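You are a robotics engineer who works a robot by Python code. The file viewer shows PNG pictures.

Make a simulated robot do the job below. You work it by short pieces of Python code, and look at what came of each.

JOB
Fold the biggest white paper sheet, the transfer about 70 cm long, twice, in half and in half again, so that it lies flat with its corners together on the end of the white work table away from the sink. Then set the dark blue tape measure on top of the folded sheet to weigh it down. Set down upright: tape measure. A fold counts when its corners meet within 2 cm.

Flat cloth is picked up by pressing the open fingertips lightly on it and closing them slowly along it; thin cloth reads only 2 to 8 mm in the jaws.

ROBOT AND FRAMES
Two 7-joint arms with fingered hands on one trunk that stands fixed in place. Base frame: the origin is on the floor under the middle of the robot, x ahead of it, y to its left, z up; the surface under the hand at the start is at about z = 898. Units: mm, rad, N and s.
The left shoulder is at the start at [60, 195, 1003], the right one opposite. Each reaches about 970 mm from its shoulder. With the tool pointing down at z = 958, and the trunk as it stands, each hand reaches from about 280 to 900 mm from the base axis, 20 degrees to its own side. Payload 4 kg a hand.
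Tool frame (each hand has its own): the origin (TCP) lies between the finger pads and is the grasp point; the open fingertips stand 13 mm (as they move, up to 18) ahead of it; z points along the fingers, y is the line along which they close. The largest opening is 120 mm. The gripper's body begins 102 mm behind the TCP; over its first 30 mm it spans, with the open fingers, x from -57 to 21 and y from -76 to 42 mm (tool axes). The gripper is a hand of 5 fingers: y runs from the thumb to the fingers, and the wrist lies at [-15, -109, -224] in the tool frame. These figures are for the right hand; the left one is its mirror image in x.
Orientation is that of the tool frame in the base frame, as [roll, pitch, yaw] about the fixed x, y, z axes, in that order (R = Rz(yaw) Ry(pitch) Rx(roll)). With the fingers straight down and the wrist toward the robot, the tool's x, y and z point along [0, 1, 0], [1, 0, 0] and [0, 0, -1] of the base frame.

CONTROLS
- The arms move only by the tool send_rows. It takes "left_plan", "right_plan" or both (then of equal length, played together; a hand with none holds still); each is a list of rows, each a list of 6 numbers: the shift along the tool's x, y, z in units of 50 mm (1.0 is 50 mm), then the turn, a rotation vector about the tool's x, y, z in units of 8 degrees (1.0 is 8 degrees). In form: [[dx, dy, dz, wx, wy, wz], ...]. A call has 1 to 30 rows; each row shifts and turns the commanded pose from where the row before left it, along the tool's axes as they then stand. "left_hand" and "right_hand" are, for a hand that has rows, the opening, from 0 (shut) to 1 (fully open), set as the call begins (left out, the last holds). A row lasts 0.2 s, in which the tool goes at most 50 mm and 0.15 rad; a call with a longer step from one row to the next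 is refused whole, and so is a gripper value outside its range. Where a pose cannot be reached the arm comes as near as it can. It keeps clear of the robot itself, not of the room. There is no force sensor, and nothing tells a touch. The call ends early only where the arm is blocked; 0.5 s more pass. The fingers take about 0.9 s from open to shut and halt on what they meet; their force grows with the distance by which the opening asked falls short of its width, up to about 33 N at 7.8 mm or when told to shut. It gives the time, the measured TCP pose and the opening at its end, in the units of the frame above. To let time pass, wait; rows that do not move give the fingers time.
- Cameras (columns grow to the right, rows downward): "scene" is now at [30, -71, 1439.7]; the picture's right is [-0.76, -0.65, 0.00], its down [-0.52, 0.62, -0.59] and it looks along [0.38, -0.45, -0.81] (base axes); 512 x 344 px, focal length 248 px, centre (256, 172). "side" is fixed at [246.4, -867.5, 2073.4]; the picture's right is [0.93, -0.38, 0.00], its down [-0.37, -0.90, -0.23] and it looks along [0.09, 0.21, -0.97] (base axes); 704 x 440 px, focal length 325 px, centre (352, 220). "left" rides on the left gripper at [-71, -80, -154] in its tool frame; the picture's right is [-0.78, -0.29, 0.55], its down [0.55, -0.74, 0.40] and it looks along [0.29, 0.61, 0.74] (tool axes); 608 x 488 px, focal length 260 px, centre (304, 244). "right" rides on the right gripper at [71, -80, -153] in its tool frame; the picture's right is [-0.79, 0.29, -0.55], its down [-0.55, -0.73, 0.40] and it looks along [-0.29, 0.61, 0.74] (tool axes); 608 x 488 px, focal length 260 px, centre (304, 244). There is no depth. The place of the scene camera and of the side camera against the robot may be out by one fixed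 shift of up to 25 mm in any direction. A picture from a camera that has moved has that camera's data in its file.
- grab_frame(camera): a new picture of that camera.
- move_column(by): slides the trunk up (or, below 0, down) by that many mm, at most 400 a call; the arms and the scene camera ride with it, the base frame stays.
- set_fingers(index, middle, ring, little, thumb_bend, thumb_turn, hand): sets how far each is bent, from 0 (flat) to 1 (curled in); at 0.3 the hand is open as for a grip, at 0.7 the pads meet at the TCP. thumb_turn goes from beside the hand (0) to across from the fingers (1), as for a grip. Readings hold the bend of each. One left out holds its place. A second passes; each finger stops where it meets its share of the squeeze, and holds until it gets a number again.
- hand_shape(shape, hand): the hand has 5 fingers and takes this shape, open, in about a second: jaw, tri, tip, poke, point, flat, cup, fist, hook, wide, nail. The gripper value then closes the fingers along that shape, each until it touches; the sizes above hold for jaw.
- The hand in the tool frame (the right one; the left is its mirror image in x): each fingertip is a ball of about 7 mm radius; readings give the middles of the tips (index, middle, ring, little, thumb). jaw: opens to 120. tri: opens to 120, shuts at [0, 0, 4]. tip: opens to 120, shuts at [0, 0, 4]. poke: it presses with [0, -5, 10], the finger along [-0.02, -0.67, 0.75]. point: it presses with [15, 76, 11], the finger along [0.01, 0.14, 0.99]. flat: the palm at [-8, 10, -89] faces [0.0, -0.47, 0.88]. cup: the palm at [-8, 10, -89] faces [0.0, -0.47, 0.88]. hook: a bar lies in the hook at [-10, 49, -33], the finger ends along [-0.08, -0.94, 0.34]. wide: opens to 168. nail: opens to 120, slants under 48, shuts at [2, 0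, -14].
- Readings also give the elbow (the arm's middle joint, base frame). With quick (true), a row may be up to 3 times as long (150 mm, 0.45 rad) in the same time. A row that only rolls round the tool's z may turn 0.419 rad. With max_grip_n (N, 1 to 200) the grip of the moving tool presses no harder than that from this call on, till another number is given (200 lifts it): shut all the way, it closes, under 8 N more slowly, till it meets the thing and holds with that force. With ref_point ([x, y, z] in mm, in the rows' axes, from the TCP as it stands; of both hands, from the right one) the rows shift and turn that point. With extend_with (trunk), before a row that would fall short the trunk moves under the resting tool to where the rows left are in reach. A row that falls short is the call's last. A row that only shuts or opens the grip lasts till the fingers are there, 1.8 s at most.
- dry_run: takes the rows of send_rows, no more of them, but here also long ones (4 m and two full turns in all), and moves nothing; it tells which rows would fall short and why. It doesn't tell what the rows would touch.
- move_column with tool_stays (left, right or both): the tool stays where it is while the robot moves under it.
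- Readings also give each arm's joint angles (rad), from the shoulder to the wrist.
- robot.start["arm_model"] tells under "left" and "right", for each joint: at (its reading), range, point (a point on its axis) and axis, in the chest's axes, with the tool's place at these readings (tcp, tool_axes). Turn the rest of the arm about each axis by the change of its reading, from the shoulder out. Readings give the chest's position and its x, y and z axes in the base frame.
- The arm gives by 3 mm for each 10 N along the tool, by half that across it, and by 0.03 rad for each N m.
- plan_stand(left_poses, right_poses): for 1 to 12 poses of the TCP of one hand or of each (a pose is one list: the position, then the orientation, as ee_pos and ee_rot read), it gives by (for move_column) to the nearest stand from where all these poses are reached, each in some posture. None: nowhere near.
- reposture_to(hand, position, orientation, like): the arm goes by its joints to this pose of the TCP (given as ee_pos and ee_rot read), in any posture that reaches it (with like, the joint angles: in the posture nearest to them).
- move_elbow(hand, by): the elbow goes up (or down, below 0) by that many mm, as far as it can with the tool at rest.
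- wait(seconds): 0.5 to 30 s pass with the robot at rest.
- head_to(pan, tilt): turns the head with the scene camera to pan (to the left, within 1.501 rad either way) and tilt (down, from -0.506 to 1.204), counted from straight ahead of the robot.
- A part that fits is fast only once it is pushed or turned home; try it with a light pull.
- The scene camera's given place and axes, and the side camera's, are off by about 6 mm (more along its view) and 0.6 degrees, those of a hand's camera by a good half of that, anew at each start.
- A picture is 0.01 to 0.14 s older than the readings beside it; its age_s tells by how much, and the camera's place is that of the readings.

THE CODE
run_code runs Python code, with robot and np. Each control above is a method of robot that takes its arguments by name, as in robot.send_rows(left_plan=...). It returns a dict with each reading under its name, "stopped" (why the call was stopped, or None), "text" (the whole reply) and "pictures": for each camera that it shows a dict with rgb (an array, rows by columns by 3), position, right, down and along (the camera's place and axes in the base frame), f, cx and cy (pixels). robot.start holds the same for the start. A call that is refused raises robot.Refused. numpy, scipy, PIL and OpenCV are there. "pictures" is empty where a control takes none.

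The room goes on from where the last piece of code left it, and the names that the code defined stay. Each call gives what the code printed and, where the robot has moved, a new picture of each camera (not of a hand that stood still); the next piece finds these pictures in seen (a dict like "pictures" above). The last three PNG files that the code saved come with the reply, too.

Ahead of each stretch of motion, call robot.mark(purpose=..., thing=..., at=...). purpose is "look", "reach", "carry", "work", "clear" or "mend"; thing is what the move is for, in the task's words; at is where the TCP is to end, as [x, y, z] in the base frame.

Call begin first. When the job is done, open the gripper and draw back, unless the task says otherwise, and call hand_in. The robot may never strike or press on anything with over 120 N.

Request:
begin()

```text
The code runs in /workdir/runs/start0.
clock: 0.0
left_ee_pos: [481.7, -89.8, 1159.8]
left_ee_rot: [3.141, -0.001, 1.571]
left_width: 119.5
left_shape: jaw
left_bend: [0.3, 0.3, 0.3, 0.3, 0.3, 0.97]
left_fingertips: [[-6.5, 67.9, 5.1], [11.5, 67.1, 4.8], [27.8, 67.7, 0.4], [43.1, 68.8, -18.8], [-0.3, -66.3, 2.1]]
left_joint angles: [-0.648, 0.318, 0.188, 1.408, 2.358, -1.255, -2.25]
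left_elbow: [171.3, 217.0, 1341.2]
right_ee_pos: [333.7, -499.9, 1128.0]
right_ee_rot: [-3.14, -0.001, 1.57]
right_width: 119.6
right_shape: jaw
right_bend: [0.3, 0.3, 0.3, 0.3, 0.3, 0.97]
right_fingertips: [[6.6, 66.6, 4.7], [-10.7, 66.6, 4.5], [-28.1, 67.4, -0.2], [-42.4, 68.7, -17.4], [-0.3, -67.1, 1.3]]
right_joint angles: [0.614, -0.405, 0.031, 1.773, 0.131, 1.059, -0.721]
right_elbow: [-24.1, -254.4, 1344.0]
trunk travel left (down, up): [-425.0, 165.0]
chest position: [0.5, -1.8, 1002.6]
chest axes: [[1.0, 0.0, -0.0008], [0.0, 1.0, 0.001], [0.0008, -0.001, 1.0]]
head pan, tilt: [-0.869, 0.944]
at 0 s; pictures: scene, right, left, side
```

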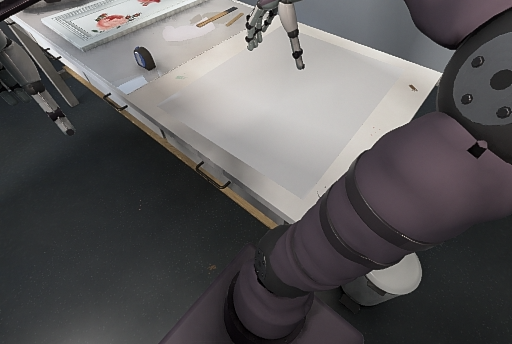

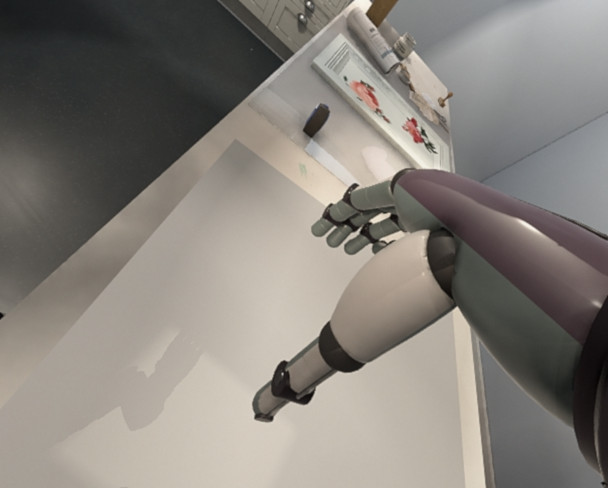

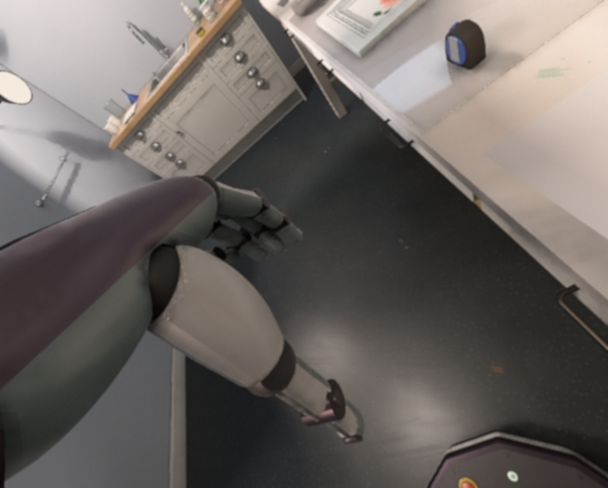

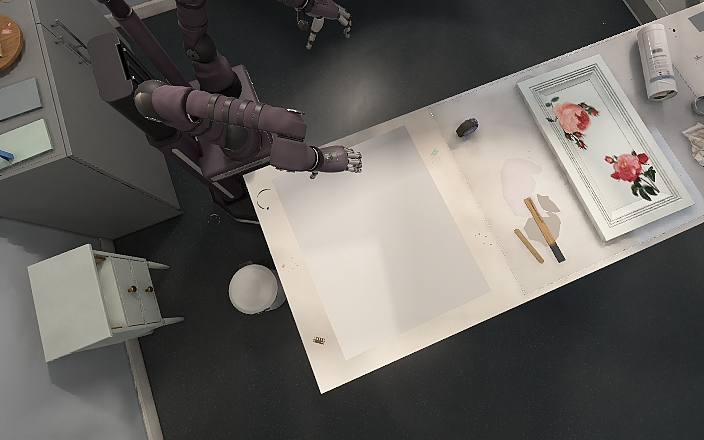

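```python
from PIL import Image
import numpy as np, json
st=robot.start
print(st.keys())
for k,v in st['pictures'].items():
    print(k,{a:(np.round(b,4).tolist() if a!='rgb' else b.shape) for a,b in v.items()})
print(json.dumps(st['arm_model'],default=lambda o:np.array(o).tolist()))
def save(p,name,box=None,s=2):
    im=Image.fromarray(p['rgb'])
    if box: im=im.crop(box)
    im=im.resize((int(im.width*s),int(im.height*s)),Image.LANCZOS); im.save(name)
P=st['pictures']
save(P['side'],'side.png',(200,60,580,420),3)
save(P['scene'],'scene.png',None,2.5)
save(P['right'],'right.png',None,2)
```

```text
dict_keys(['stopped', 'text', 'clock', 'left_ee_pos', 'left_ee_rot', 'left_width', 'left_shape', 'left_bend', 'left_fingertips', 'left_joint angles', 'left_elbow', 'right_ee_pos', 'right_ee_rot', 'right_width', 'right_shape', 'right_bend', 'right_fingertips', 'right_joint angles', 'right_elbow', 'trunk travel left (down, up)', 'chest position', 'chest axes', 'head pan, tilt', 'pictures', 'arm_model'])
scene {'position': [30.0, -71.0, 1439.7], 'right': [-0.7638, -0.6455, 0.0], 'down': [-0.5233, 0.6192, -0.5855], 'along': [0.3779, -0.4472, -0.8107], 'f': 247.7, 'cx': 256.0, 'cy': 172.0, 'age_s': 0.091, 'rgb': (344, 512, 3)}
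right {'position': [254.0, -429.4, 1282.6], 'right': [0.2905, -0.7847, 0.5475], 'down': [-0.7367, -0.5486, -0.3955], 'along': [0.6107, -0.2884, -0.7375], 'f': 259.7, 'cx': 304.0, 'cy': 244.0, 'age_s': 0.105, 'rgb': (488, 608, 3)}
left {'position': [401.2, -160.1, 1311.0], 'right': [-0.2911, -0.7848, -0.5471], 'down': [-0.7354, 0.5494, -0.3967], 'along': [0.6119, 0.2869, -0.7371], 'f': 259.7, 'cx': 304.0, 'cy': 244.0, 'age_s': 0.099, 'rgb': (488, 608, 3)}
side {'position': [246.4, -867.5, 2073.4], 'right': [0.9251, -0.3797, 0.0], 'down': [-0.3698, -0.9011, -0.2264], 'along': [0.086, 0.2095, -0.974], 'f': 325.0, 'cx': 352.0, 'cy': 220.0, 'age_s': 0.122, 'rgb': (440, 704, 3)}
{"left": {"at": [-0.64699, 0.3173, 0.18797, 1.40883, 2.35811, -1.25454, -2.2499], "range": [[-2.25147, 2.25147], [-1.46608, 2.05949], [-2.56563, 2.56563], [0.03491, 2.56563], [-2.86234, 2.86234], [-2.00713, 2.00713], [-3.00197, 3.00197]], "point": [[59.3, 138.5, -155.9], [59.2, 195.6, 0.1], [85.4, 211.5, 101.3], [170.4, 219.3, 335.7], [251.0, 145.9, 384.3], [370.4, -72.7, 380.9], [412.5, -72.8, 325.0]], "axis": [[-0.0007, 0.3438, 0.9391], [0.6031, 0.7492, -0.2738], [-0.2482, -0.1501, -0.957], [0.7341, 0.6155, -0.2869], [-0.6639, 0.7394, -0.1123], [-0.621, -0.6287, -0.4682], [-0.6026, 0.0008, 0.7981]], "slides": [false, false, false, false, false, false, false], "tcp": [479.2, -87.9, 157.3], "tool_axes": [[0.0, 1.0, -0.0011], [1.0, 0.0, 0.0009], [0.0009, -0.0011, -1.0]]}, "right": {"at": [0.61436, -0.40474, 0.03142, 1.77413, 0.1302, 1.05872, -0.72065], "range": [[-2.25147, 2.25147], [-1.46608, 2.05949], [-2.56563, 2.56563], [0.03491, 2.56563], [-2.86234, 2.86234], [-2.00713, 2.00713], [-3.00197, 3.00197]], "point": [[59.3, -136.8, -155.7], [59.2, -193.7, 0.5], [25.1, -204.3, 100.0], [-25.4, -252.2, 339.6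], [61.1, -325.6, 376.2], [223.7, -512.8, 351.5], [265.8, -512.8, 295.6]], "axis": [[0.0007, 0.342, -0.9397], [0.5763, 0.7678, 0.2799], [-0.3225, -0.1011, 0.9412], [0.5523, 0.7874, 0.2738], [0.818, -0.5752, 0.004], [0.5268, 0.7519, 0.3964], [0.6023, -0.001, -0.7983]], "slides": [false, false, false, false, false, false, false], "tcp": [332.4, -498.1, 127.9], "tool_axes": [[0.0, 1.0, -0.0013], [1.0, 0.0, 0.0005], [0.0005, -0.0013, -1.0]]}}
at 0 s; pictures: side.png, scene.png, right.png
```

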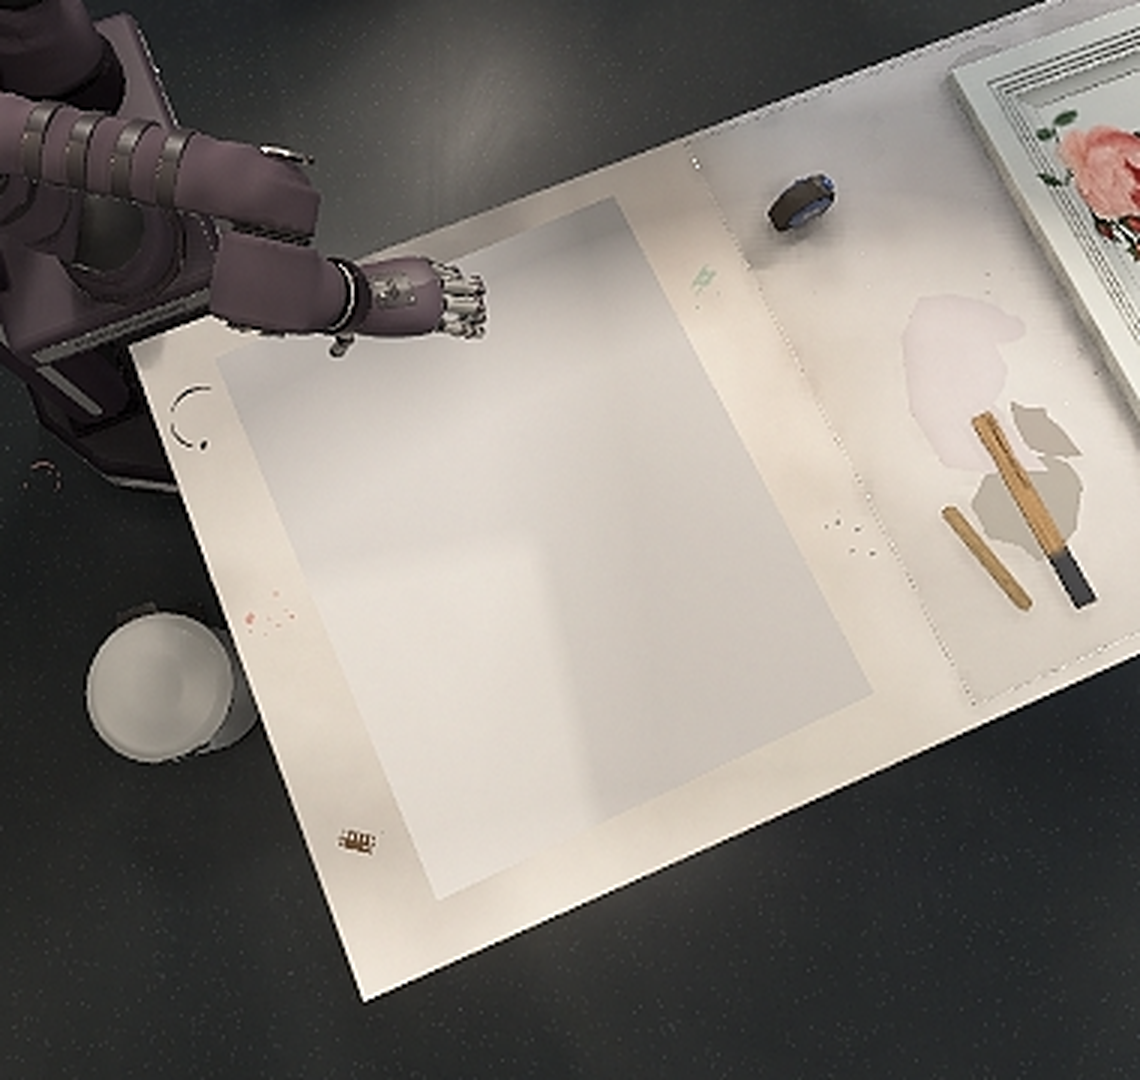

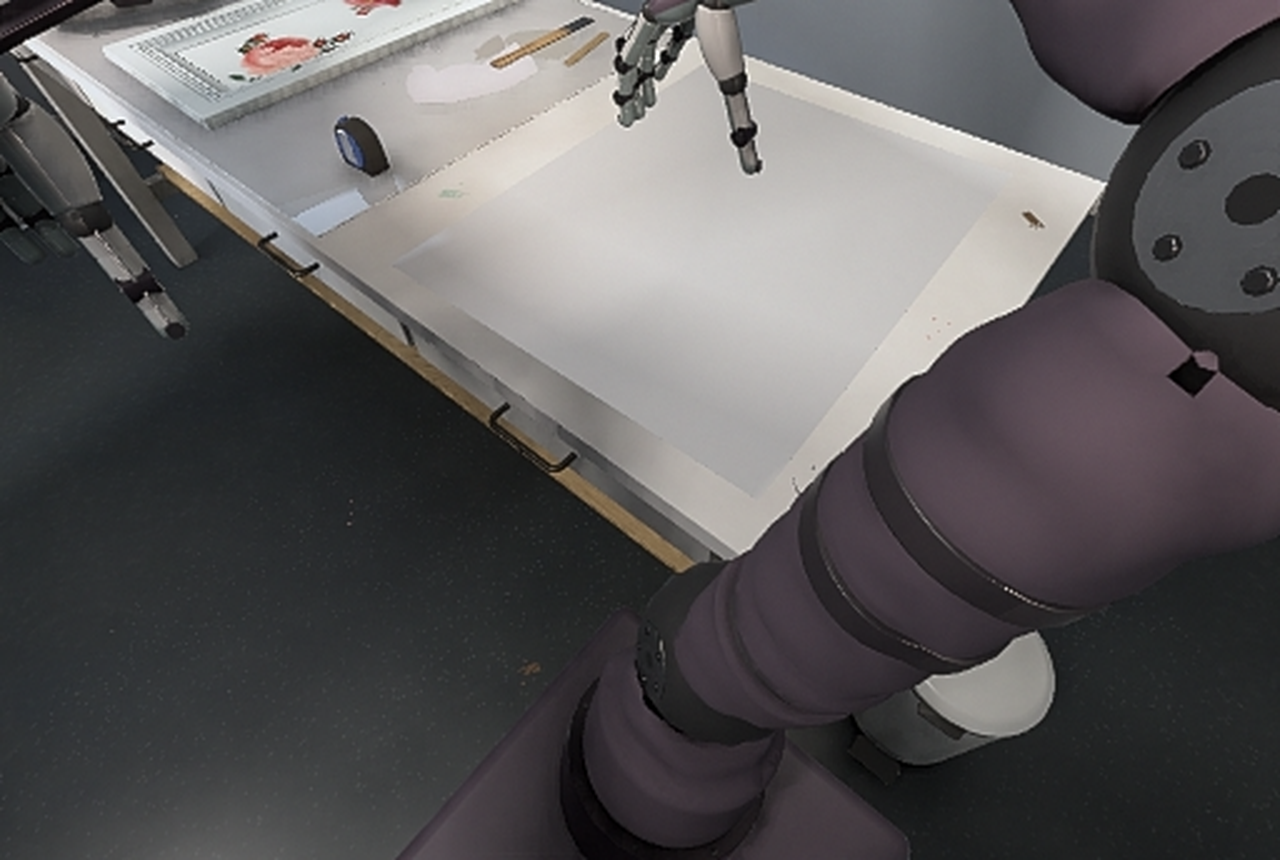

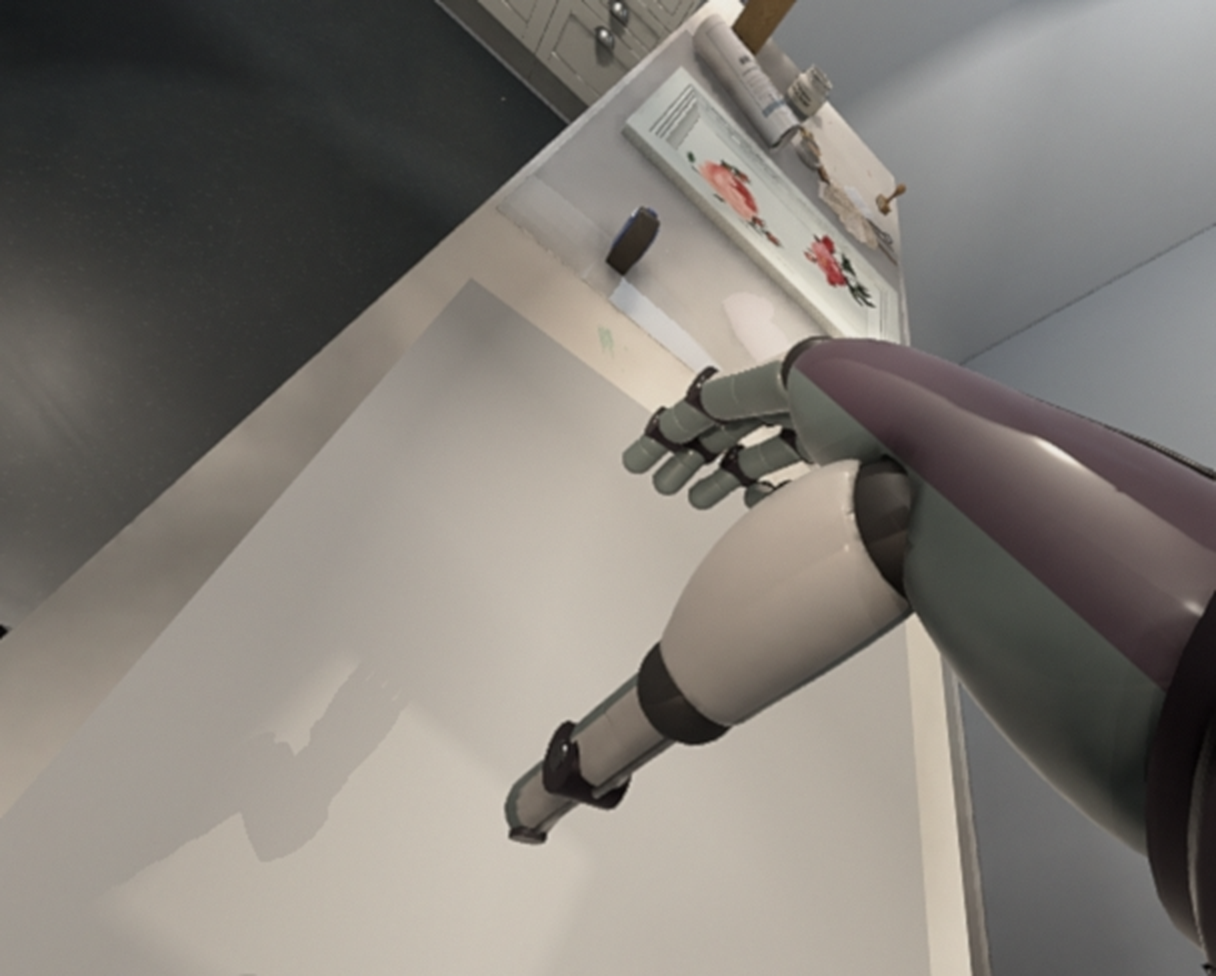

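```python
def ray(p,u,v):
    d=np.array(p['along'])+np.array(p['right'])*(u-p['cx'])/p['f']+np.array(p['down'])*(v-p['cy'])/p['f']
    return np.array(p['position'],float),d/np.linalg.norm(d)
def hit(p,u,v,z=898):
    o,d=ray(p,u,v); return o+d*(z-o[2])/d[2]
def proj(p,X):
    d=np.array(X,float)-np.array(p['position']); a=d@np.array(p['along'])
    return np.array([p['cx']+p['f']*(d@np.array(p['right']))/a,p['cy']+p['f']*(d@np.array(p['down']))/a])
def tri(*obs):
    A=np.zeros((3,3));b=np.zeros(3)
    for p,u,v in obs:
        o,d=ray(p,u,v);M=np.eye(3)-np.outer(d,d);A+=M;b+=M@o
    X=np.linalg.solve(A,b)
    return X,[np.round(proj(p,X)-[u,v],1) for p,u,v in obs]
np.set_printoptions(suppress=True,precision=1)
S=P['side']
for n,(u,v) in dict(A=(214,360),B=(615,196),C=(874,691),D=(440,901),T1=(131,346),T2=(364,1001),tape=(802,203)).items():
    print(n,hit(S,200+u/3,60+v/3))
print()
for n,(u,v) in dict(A=(755,497),B=(393,265),C=(718,68),D=(1003,187),T2=(1105,184)).items():
    print(n,hit(P['scene'],u/2.5,v/2.5))
print(hit(P['right'],472/2,279/2))
save(P['left'],'left.png',(304,0,608,300),4)
save(P['scene'],'scene.png',(100,20,200,110),10)
save(P['right'],'right.png',(270,80,370,170),10)
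```

```text
A [ 124.5 -352.4  898. ]
B [ 692.4 -336.7  898. ]
C [  709.  -1037.9   898. ]
D [  148.9 -1057.6   898. ]
T1 [  32.6 -294.2  898. ]
T2 [   32.9 -1121.    898. ]
tape [ 917.5 -440.1  898. ]

A [ 141.2 -380.9  898. ]
B [ 710.1 -364.5  898. ]
C [  709.5 -1100.8   898. ]
D [  156.4 -1067.4   898. ]
T2 [   41.5 -1174.7   898. ]
[ 696.9 -356.   898. ]
at 0 s; pictures: left.png, scene.png, right.png
```

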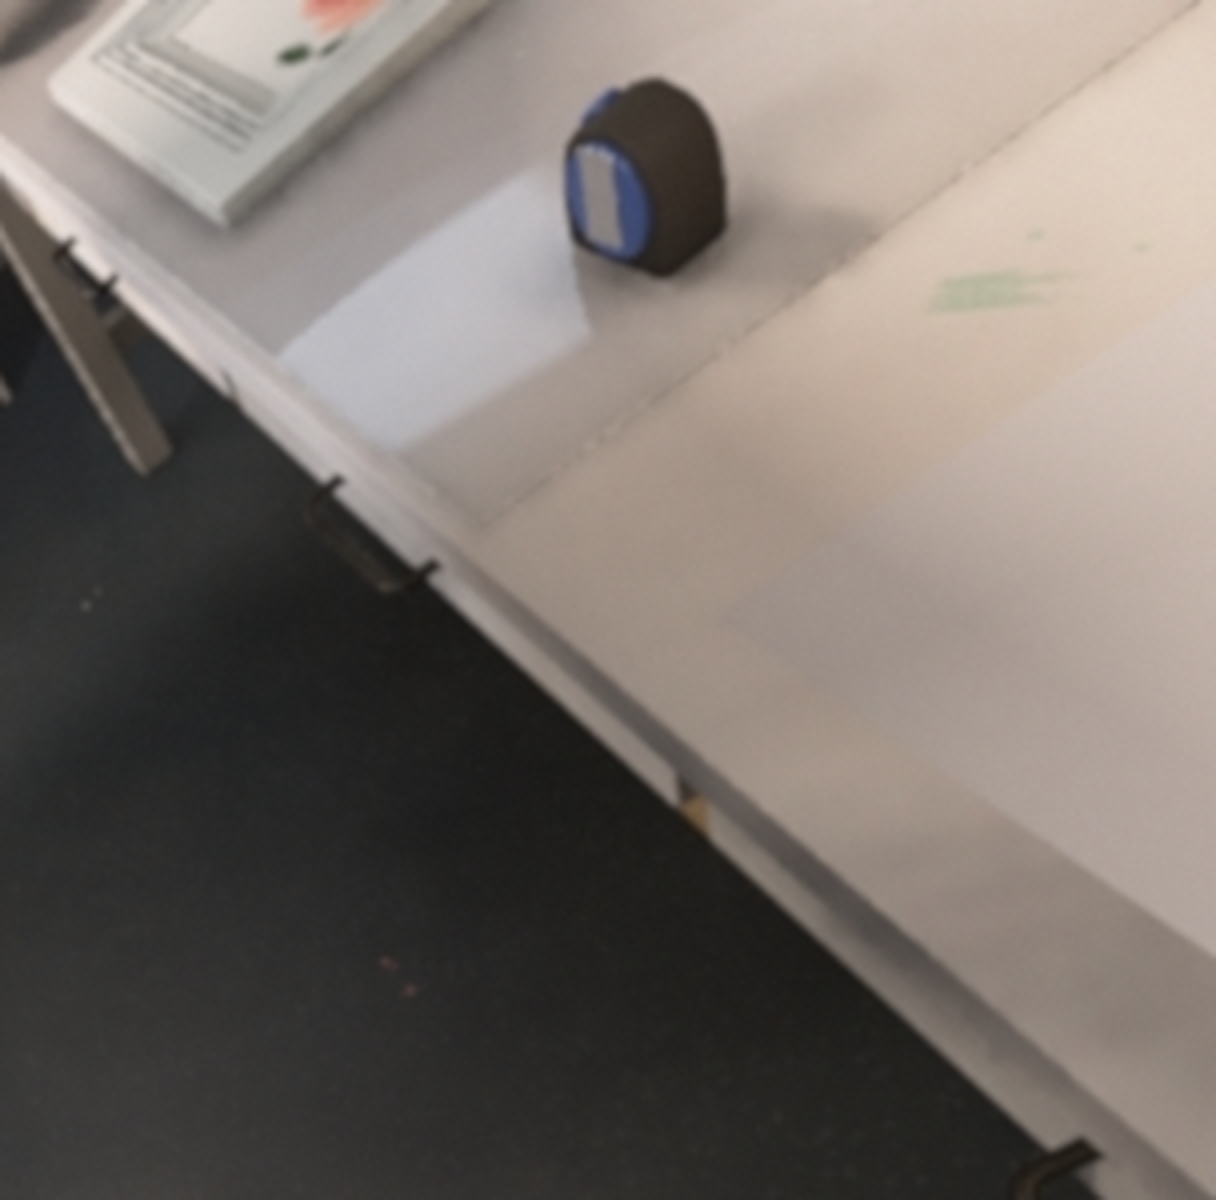

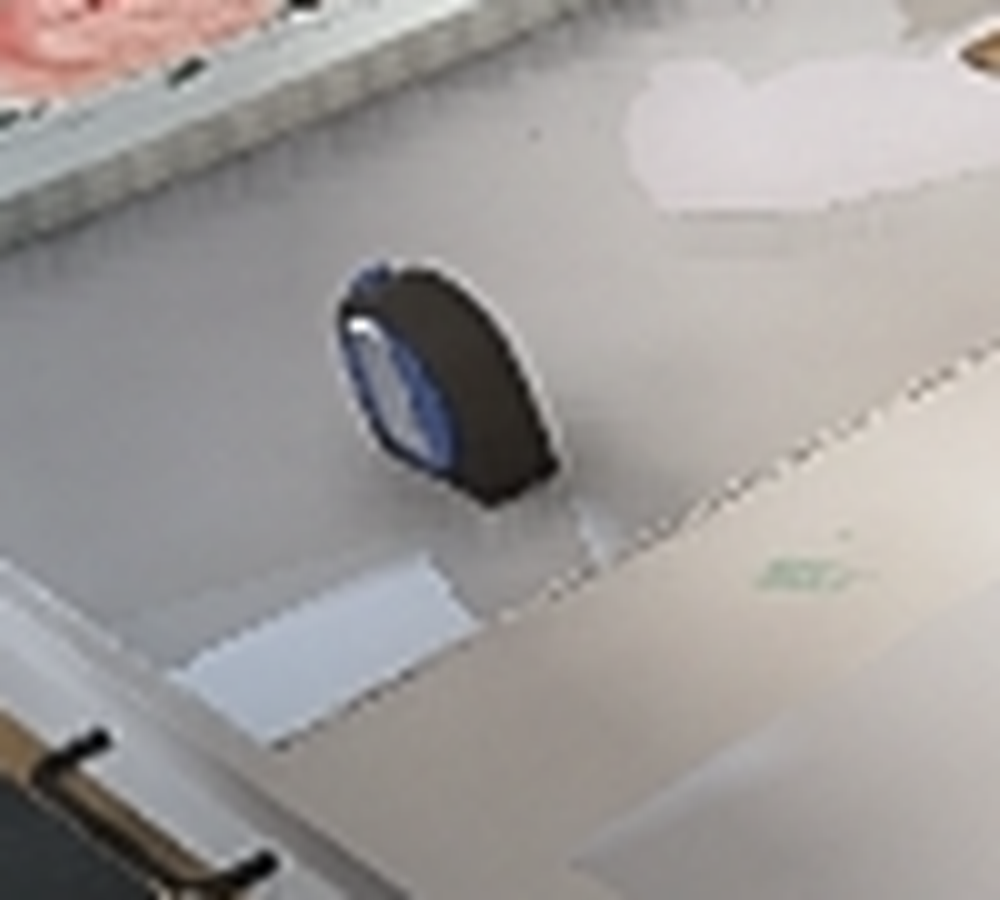

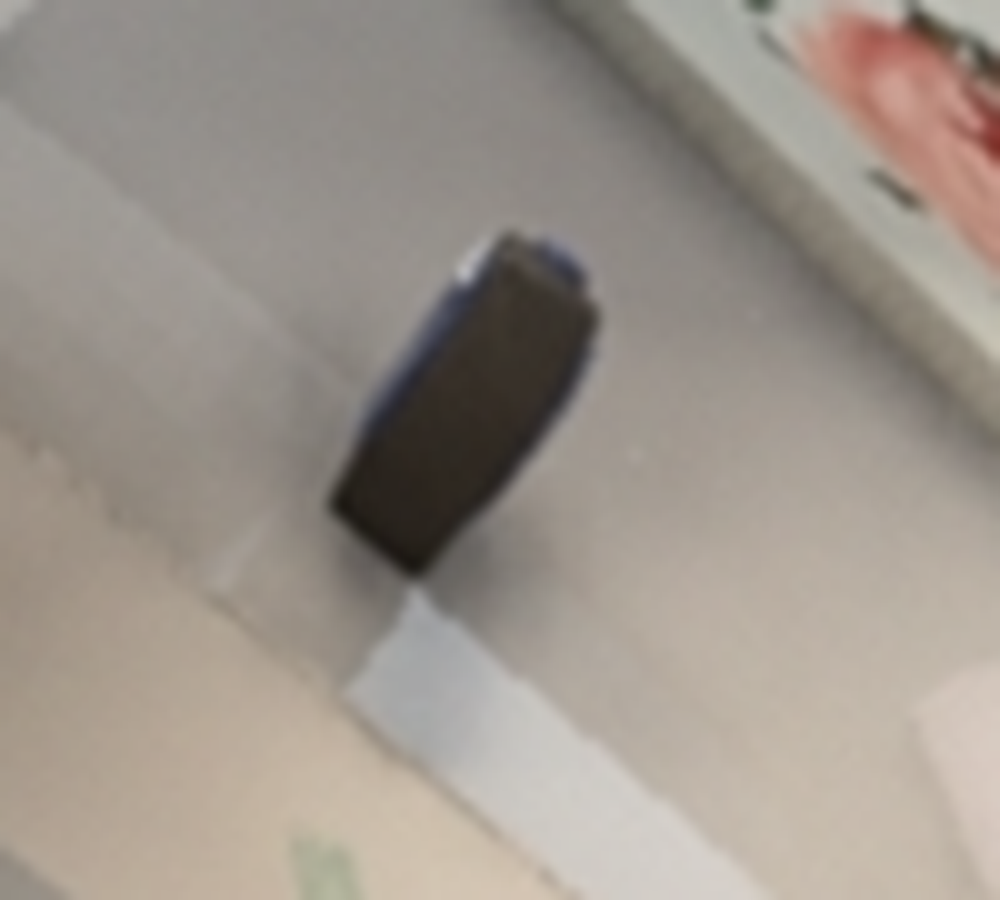

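```python
import time, cv2
from scipy.spatial.transform import Rotation as Rot
from scipy.optimize import least_squares
def topdown(p,x0=0,x1=1000,y0=-1200,y1=-250,z=898,s=1.0,off=(0,0,0)):
    xs=np.arange(x0,x1,1/s); ys=np.arange(y1,y0,-1/s)
    X,Y=np.meshgrid(xs,ys)
    d=np.stack([X,Y,np.full_like(X,z)],-1)-(np.array(p['position'])+np.array(off))
    a=d@np.array(p['along']); a=np.where(a>1,a,1e-3)
    u=p['cx']+p['f']*(d@np.array(p['right']))/a-0.5; v=p['cy']+p['f']*(d@np.array(p['down']))/a-0.5
    return cv2.remap(p['rgb'],u.astype(np.float32),v.astype(np.float32),cv2.INTER_CUBIC)
def grid(im,x0,y1,s,step=100):
    im=im.copy();h,w=im.shape[:2]
    for x in range(int(np.ceil(x0/step))*step,int(x0+w/s),step):
        u=int((x-x0)*s);cv2.line(im,(u,0),(u,10),(255,0,0),1);cv2.putText(im,str(x),(u+2,22),0,0.4,(255,0,0),1)
        for y in range(int(np.floor(y1/step))*step,int(y1-h/s),-step):
            v=int((y1-y)*s);cv2.drawMarker(im,(u,v),(255,0,0),cv2.MARKER_CROSS,5,1)
    for y in range(int(np.floor(y1/step))*step,int(y1-h/s),-step):
        v=int((y1-y)*s);cv2.putText(im,str(y),(2,v-2),0,0.4,(255,0,0),1)
    return im
def stretch(im,lo=110,hi=240): return np.clip((im.astype(float)-lo)*255/(hi-lo),0,255).astype(np.uint8)
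for k in ['side','scene','right']:
    Image.fromarray(grid(stretch(topdown(P[k])),0,-250,1)).save('td_%s.png'%k)
print([m for m in dir(robot) if not m.startswith('_')])
```

```text
['Refused', 'start']
at 0 s; pictures: td_side.png, td_scene.png, td_right.png
```

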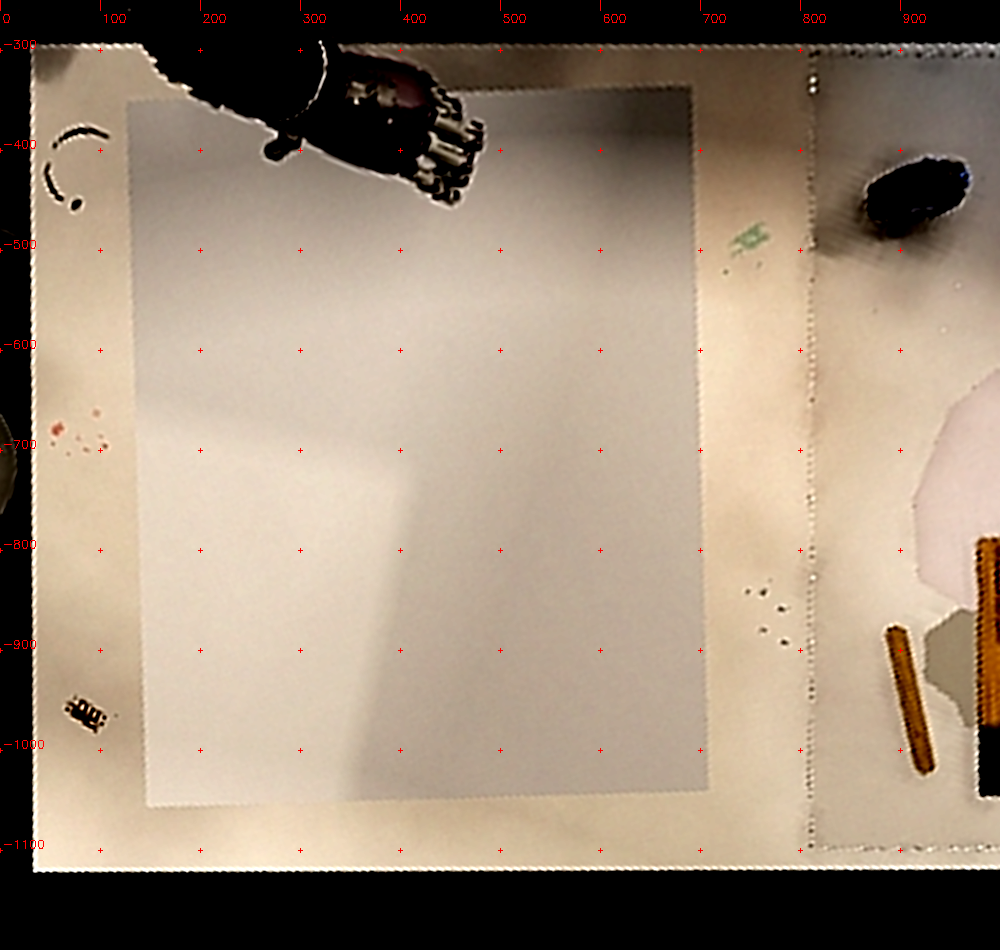

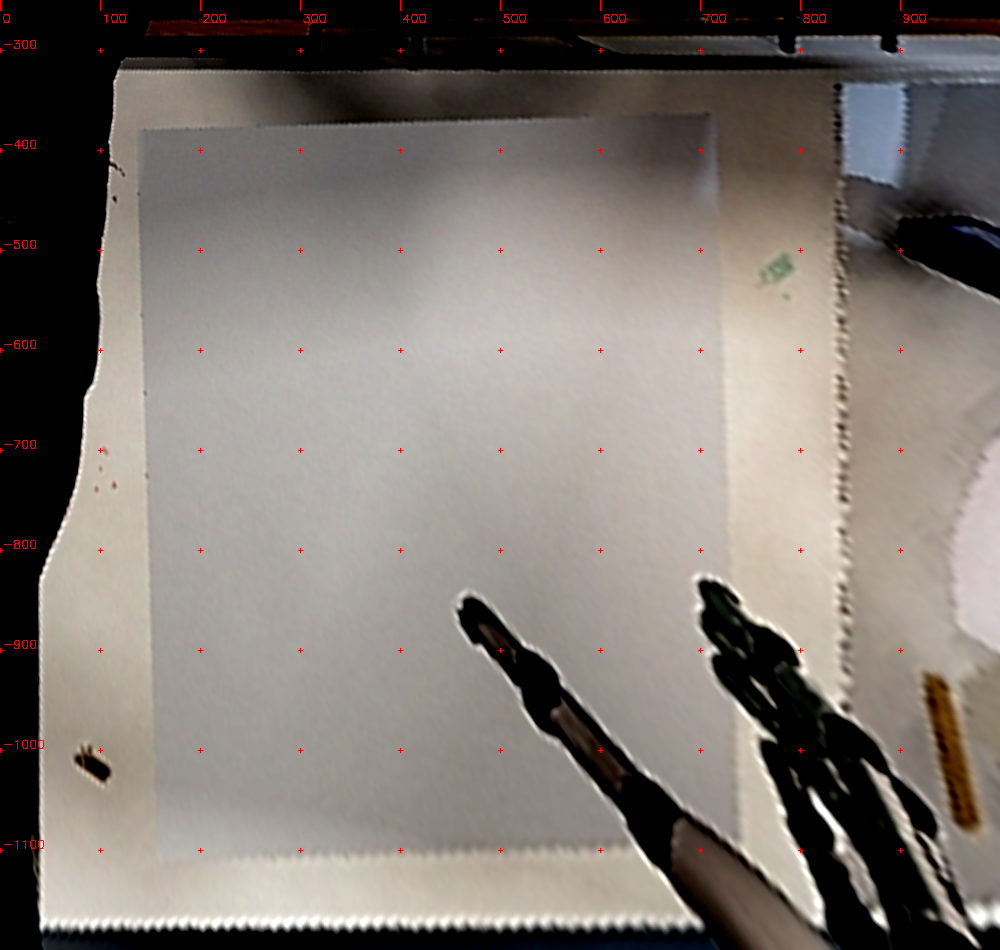

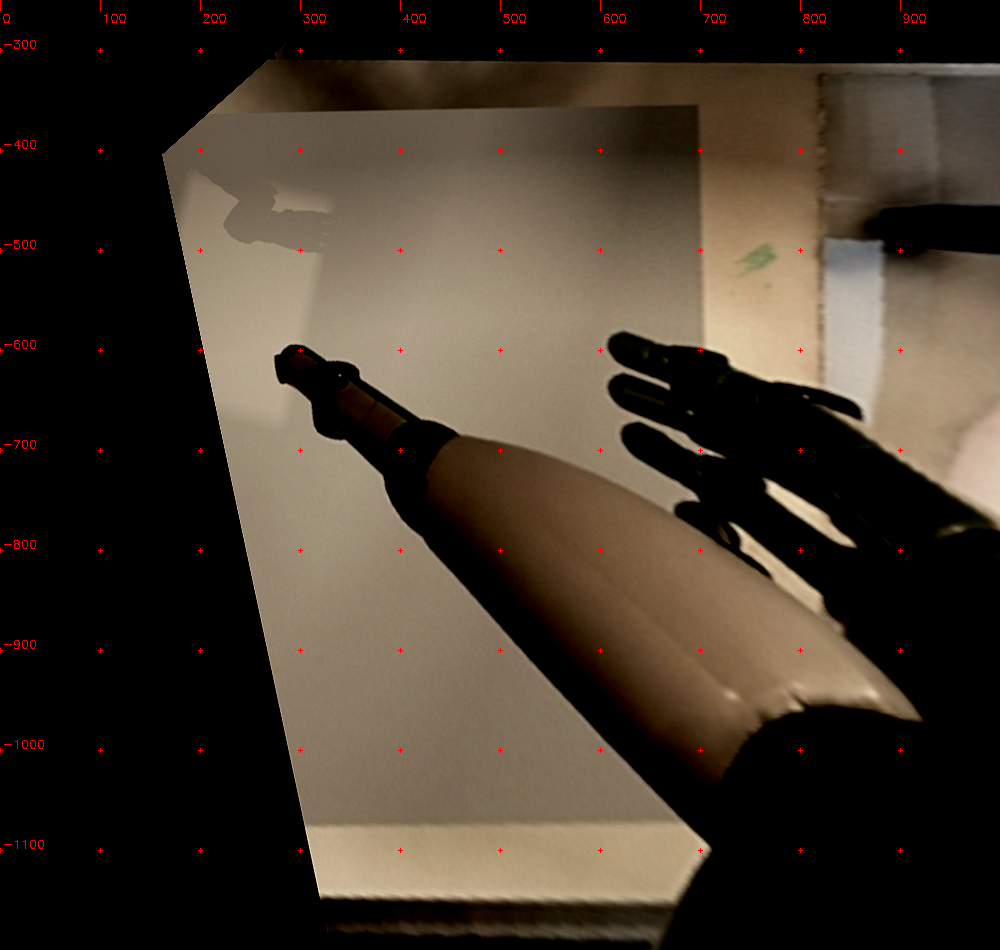

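```python
AM=st['arm_model']
CH=np.array(st['chest position'])
def fk(h,q,full=False):
    m=AM[h];R=np.eye(3);t=np.zeros(3);pts=[]
    for i in range(7):
        a=np.array(m['axis'][i]);a=a/np.linalg.norm(a);p=np.array(m['point'][i])
        pts.append(R@p+t)
        Ri=Rot.from_rotvec(a*(q[i]-m['at'][i])).as_matrix()
        t=R@(p-Ri@p)+t;R=R@Ri
    T=R@np.array(m['tcp'])+t;Rt=R@np.array(m['tool_axes']).T
    return (T,Rt,np.array(pts)) if full else (T,Rt)
def ik(h,pos,R,cz=1002.6,q0=None,n=8):
    m=AM[h];rg=np.array(m['range']);best=None;rs=np.random.RandomState(0)
    tgt=np.array(pos)-np.array([CH[0],CH[1],cz])
    for k in range(n):
        q=np.array(q0 if q0 is not None else m['at']) if k==0 else rs.uniform(rg[:,0],rg[:,1])*0.9
        q=np.clip(q,rg[:,0]+0.031,rg[:,1]-0.031)
        def f(q):
            T,Rt=fk(h,q);return np.r_[T-tgt,200*Rot.from_matrix(Rt@R.T).as_rotvec()]
        r=least_squares(f,q,bounds=(rg[:,0]+.03,rg[:,1]-.03),max_nfev=60)
        e=np.linalg.norm(r.fun)
        if best is None or e<best[0]: best=(e,r.x)
        if e<1: break
    return best
for h in ['left','right']:
    T,R,pts=fk(h,AM[h]['at'],True)
    print(h,pts,T)
    print([round(np.linalg.norm(pts[i]-pts[j])) for i,j in [(1,3),(3,5),(1,5),(5,6)]], R.T@(pts[5]-T),R.T@(pts[6]-T), R.T@np.array(AM[h]['axis'][6]))
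def Rdown(yaw_deg,tx=0,ty=0):
    # tool y (thumb->fingers) along azimuth yaw; then tilts about tool x, y
    a=np.radians(yaw_deg);y=np.array([np.cos(a),np.sin(a),0]);z=np.array([0,0,-1.]);x=np.cross(y,z)
    return np.stack([x,y,z],1)@Rot.from_euler('XY',[tx,ty],degrees=True).as_matrix()
def pose(p,R): return list(map(float,p))+list(map(float,Rot.from_matrix(R).as_euler('xyz')))
for nm,h,p,yaw in [('B','left',(670,-380,905),-40),('B','left',(670,-380,905),0),('A','left',(160,-390,905),-90),('A','left',(160,-390,905),-130),('A','left',(160,-390,905),-180),('mid','left',(415,-390,905),0),('mid','left',(415,-390,905),-60),
   ('D','right',(170,-1050,905),-90),('D','right',(170,-1000,905),-90),('BC','right',(680,-750,905),-40),('BC','right',(680,-700,905),-10),('A','right',(160,-390,905),-45),('A','right',(160,-390,905),135),('far','right',(430,-930,905),-60),('far','right',(430,-850,905),0)]:
    r=robot.plan_stand(**{h+'_poses':[pose(p,Rdown(yaw))]})
    print(nm,h,p,yaw,r['text'].replace('\n',' | ')[:200])
```

```text
left [[  59.3  138.5 -155.9]
 [  59.2  195.6    0.1]
 [  85.4  211.5  101.3]
 [ 170.4  219.3  335.7]
 [ 251.   145.9  384.3]
 [ 370.4  -72.7  380.9]
 [ 412.5  -72.8  325. ]] [479.2 -87.9 157.3]
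[354, 357, 560, 70] [  15.  -108.6 -223.7] [  14.9  -66.5 -167.8] [-0.  -0.6 -0.8]
right [[  59.3 -136.8 -155.7]
 [  59.2 -193.7    0.5]
 [  25.1 -204.3  100. ]
 [ -25.4 -252.2  339.6]
 [  61.1 -325.6  376.2]
 [ 223.7 -512.8  351.5]
 [ 265.8 -512.8  295.6]] [ 332.4 -498.1  127.9]
[354, 361, 502, 70] [ -15.  -108.6 -223.6] [ -14.9  -66.5 -167.7] [0.  0.6 0.8]
B left (670, -380, 905) -40 by: None
B left (670, -380, 905) 0 by: None
A left (160, -390, 905) -90 by: 0.0
A left (160, -390, 905) -130 by: 0.0
A left (160, -390, 905) -180 by: 100.0
mid left (415, -390, 905) 0 by: 100.0
mid left (415, -390, 905) -60 by: 100.0
D right (170, -1050, 905) -90 by: None
D right (170, -1000, 905) -90 by: None
BC right (680, -750, 905) -40 by: None
BC right (680, -700, 905) -10 by: None
A right (160, -390, 905) -45 by: -200.0
A right (160, -390, 905) 135 by: 0.0
far right (430, -930, 905) -60 by: None
far right (430, -850, 905) 0 by: None
at 0 s; pictures: scene, side
```

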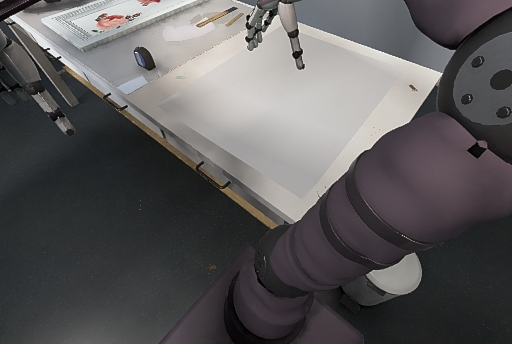

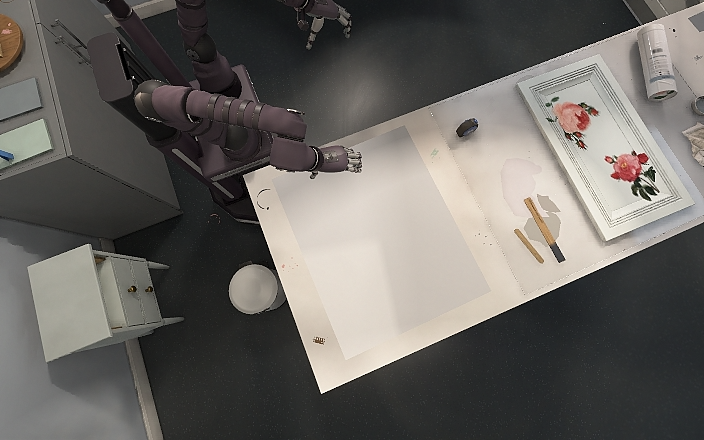

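```python
def reach_ok(h,p,R):
    r=robot.plan_stand(**{h+'_poses':[pose(p,R)]})
    return r['by']
sh={'left':np.array([60,194.]),'right':np.array([60,-195.5])}
def maxreach(h,az,Rf,z=905,lo=600,hi=1000):
    for i in range(6):
        m=(lo+hi)/2;p=np.r_[sh[h]+m*np.array([np.cos(np.radians(az)),np.sin(np.radians(az))]),z]
        b=reach_ok(h,p,Rf)
        if b is None: hi=m
        else: lo=m;bb=b
    return round(lo)
print(Rdown(0,-20,0)[:,2],Rdown(0,0,20)[:,2])
for tx in [0,-10,-20,-30,-45,-60]:
    R=Rdown(-65,tx,0)
    w=R@np.array([-15,-108.6,-223.6])
    print(tx,np.round(w),maxreach('right',-65,R),maxreach('left',-42,Rdown(-42,tx,0)))
```

```text
[ 0.3  0.  -0.9] [ 0.   0.3 -0.9]
0 [-59.  92. 224.] 788 794
-10 [-75. 126. 201.] 825 831
-20 [-89. 155. 173.] 862 862
-30 [-101.  180.  139.] 888 888
-45 [-113.  207.   81.] 919 919
-60 [-118.  218.   18.] 931 931
at 0 s; pictures: scene, side
```

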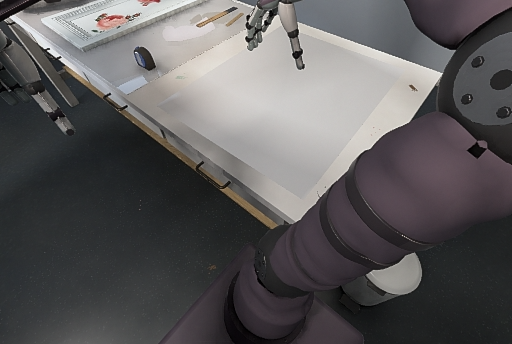

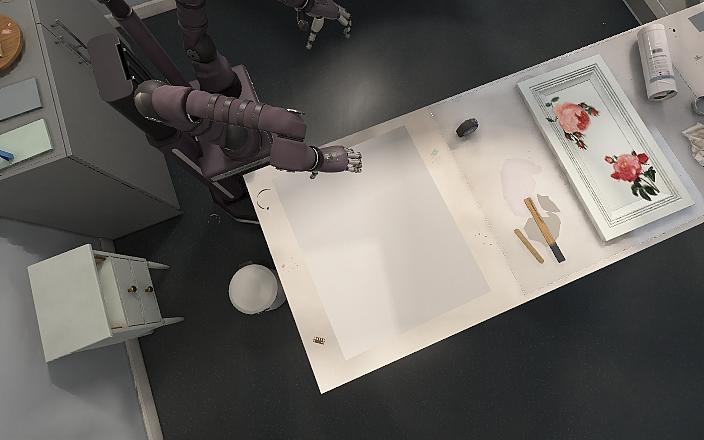

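```python
def RT(r,h): return np.array(r[h+'_ee_pos'],float),Rot.from_euler('xyz',r[h+'_ee_rot']).as_matrix()
def tips(r,h):
    p,R=RT(r,h);return p+np.array(r[h+'_fingertips'])@R.T
def crop(p,c,half=30,s=12,marks=(),st_=None,off=(0,0,0)):
    u0,v0=int(c[0]-half),int(c[1]-half)
    im=Image.fromarray(p['rgb']).crop((u0,v0,u0+2*half,v0+2*half)).resize((2*half*s,2*half*s),Image.BICUBIC)
    a=np.array(im)
    if st_=='auto':
        lo=np.percentile(a,1,axis=(0,1));hi=np.percentile(a,99,axis=(0,1));a=np.clip((a-lo)*255/(hi-lo),0,255).astype(np.uint8)
    elif st_: a=stretch(a,*st_)
    a=np.ascontiguousarray(a)
    for X in marks:
        u,v=proj(p,np.array(X)-np.array(off));cv2.drawMarker(a,(int((u-u0)*s),int((v-v0)*s)),(255,0,0),cv2.MARKER_CROSS,10,1)
    cv2.putText(a,'%d,%d x%d'%(u0,v0,s),(3,14),0,0.5,(0,255,0),1)
    return a
tl,tr=tips(st,'left'),tips(st,'right')
a=crop(P['side'],proj(P['side'],tl.mean(0)),35,8,tl,(0,160))
b=crop(P['scene'],proj(P['scene'],tr.mean(0))+[0,-15],40,7,tr)
Image.fromarray(np.hstack([a,b])).save('a.png')
a=crop(P['right'],proj(P['right'],tr[:3].mean(0)),40,7,tr);b=crop(P['right'],proj(P['right'],tr[4]),40,7,tr)
c=crop(P['left'],proj(P['left'],tl[:3].mean(0)),40,7,tl);d=crop(P['left'],proj(P['left'],tl[4]),40,7,tl)
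Image.fromarray(np.vstack([np.hstack([a,b]),np.hstack([c,d])])).save('b.png')
Image.fromarray(grid(stretch(topdown(P['left'],300,1100,-800,-250,s=1.3),80,220),300,-250,1.3)).save('c.png')
```

```text
at 0 s; pictures: a.png, b.png, c.png
```

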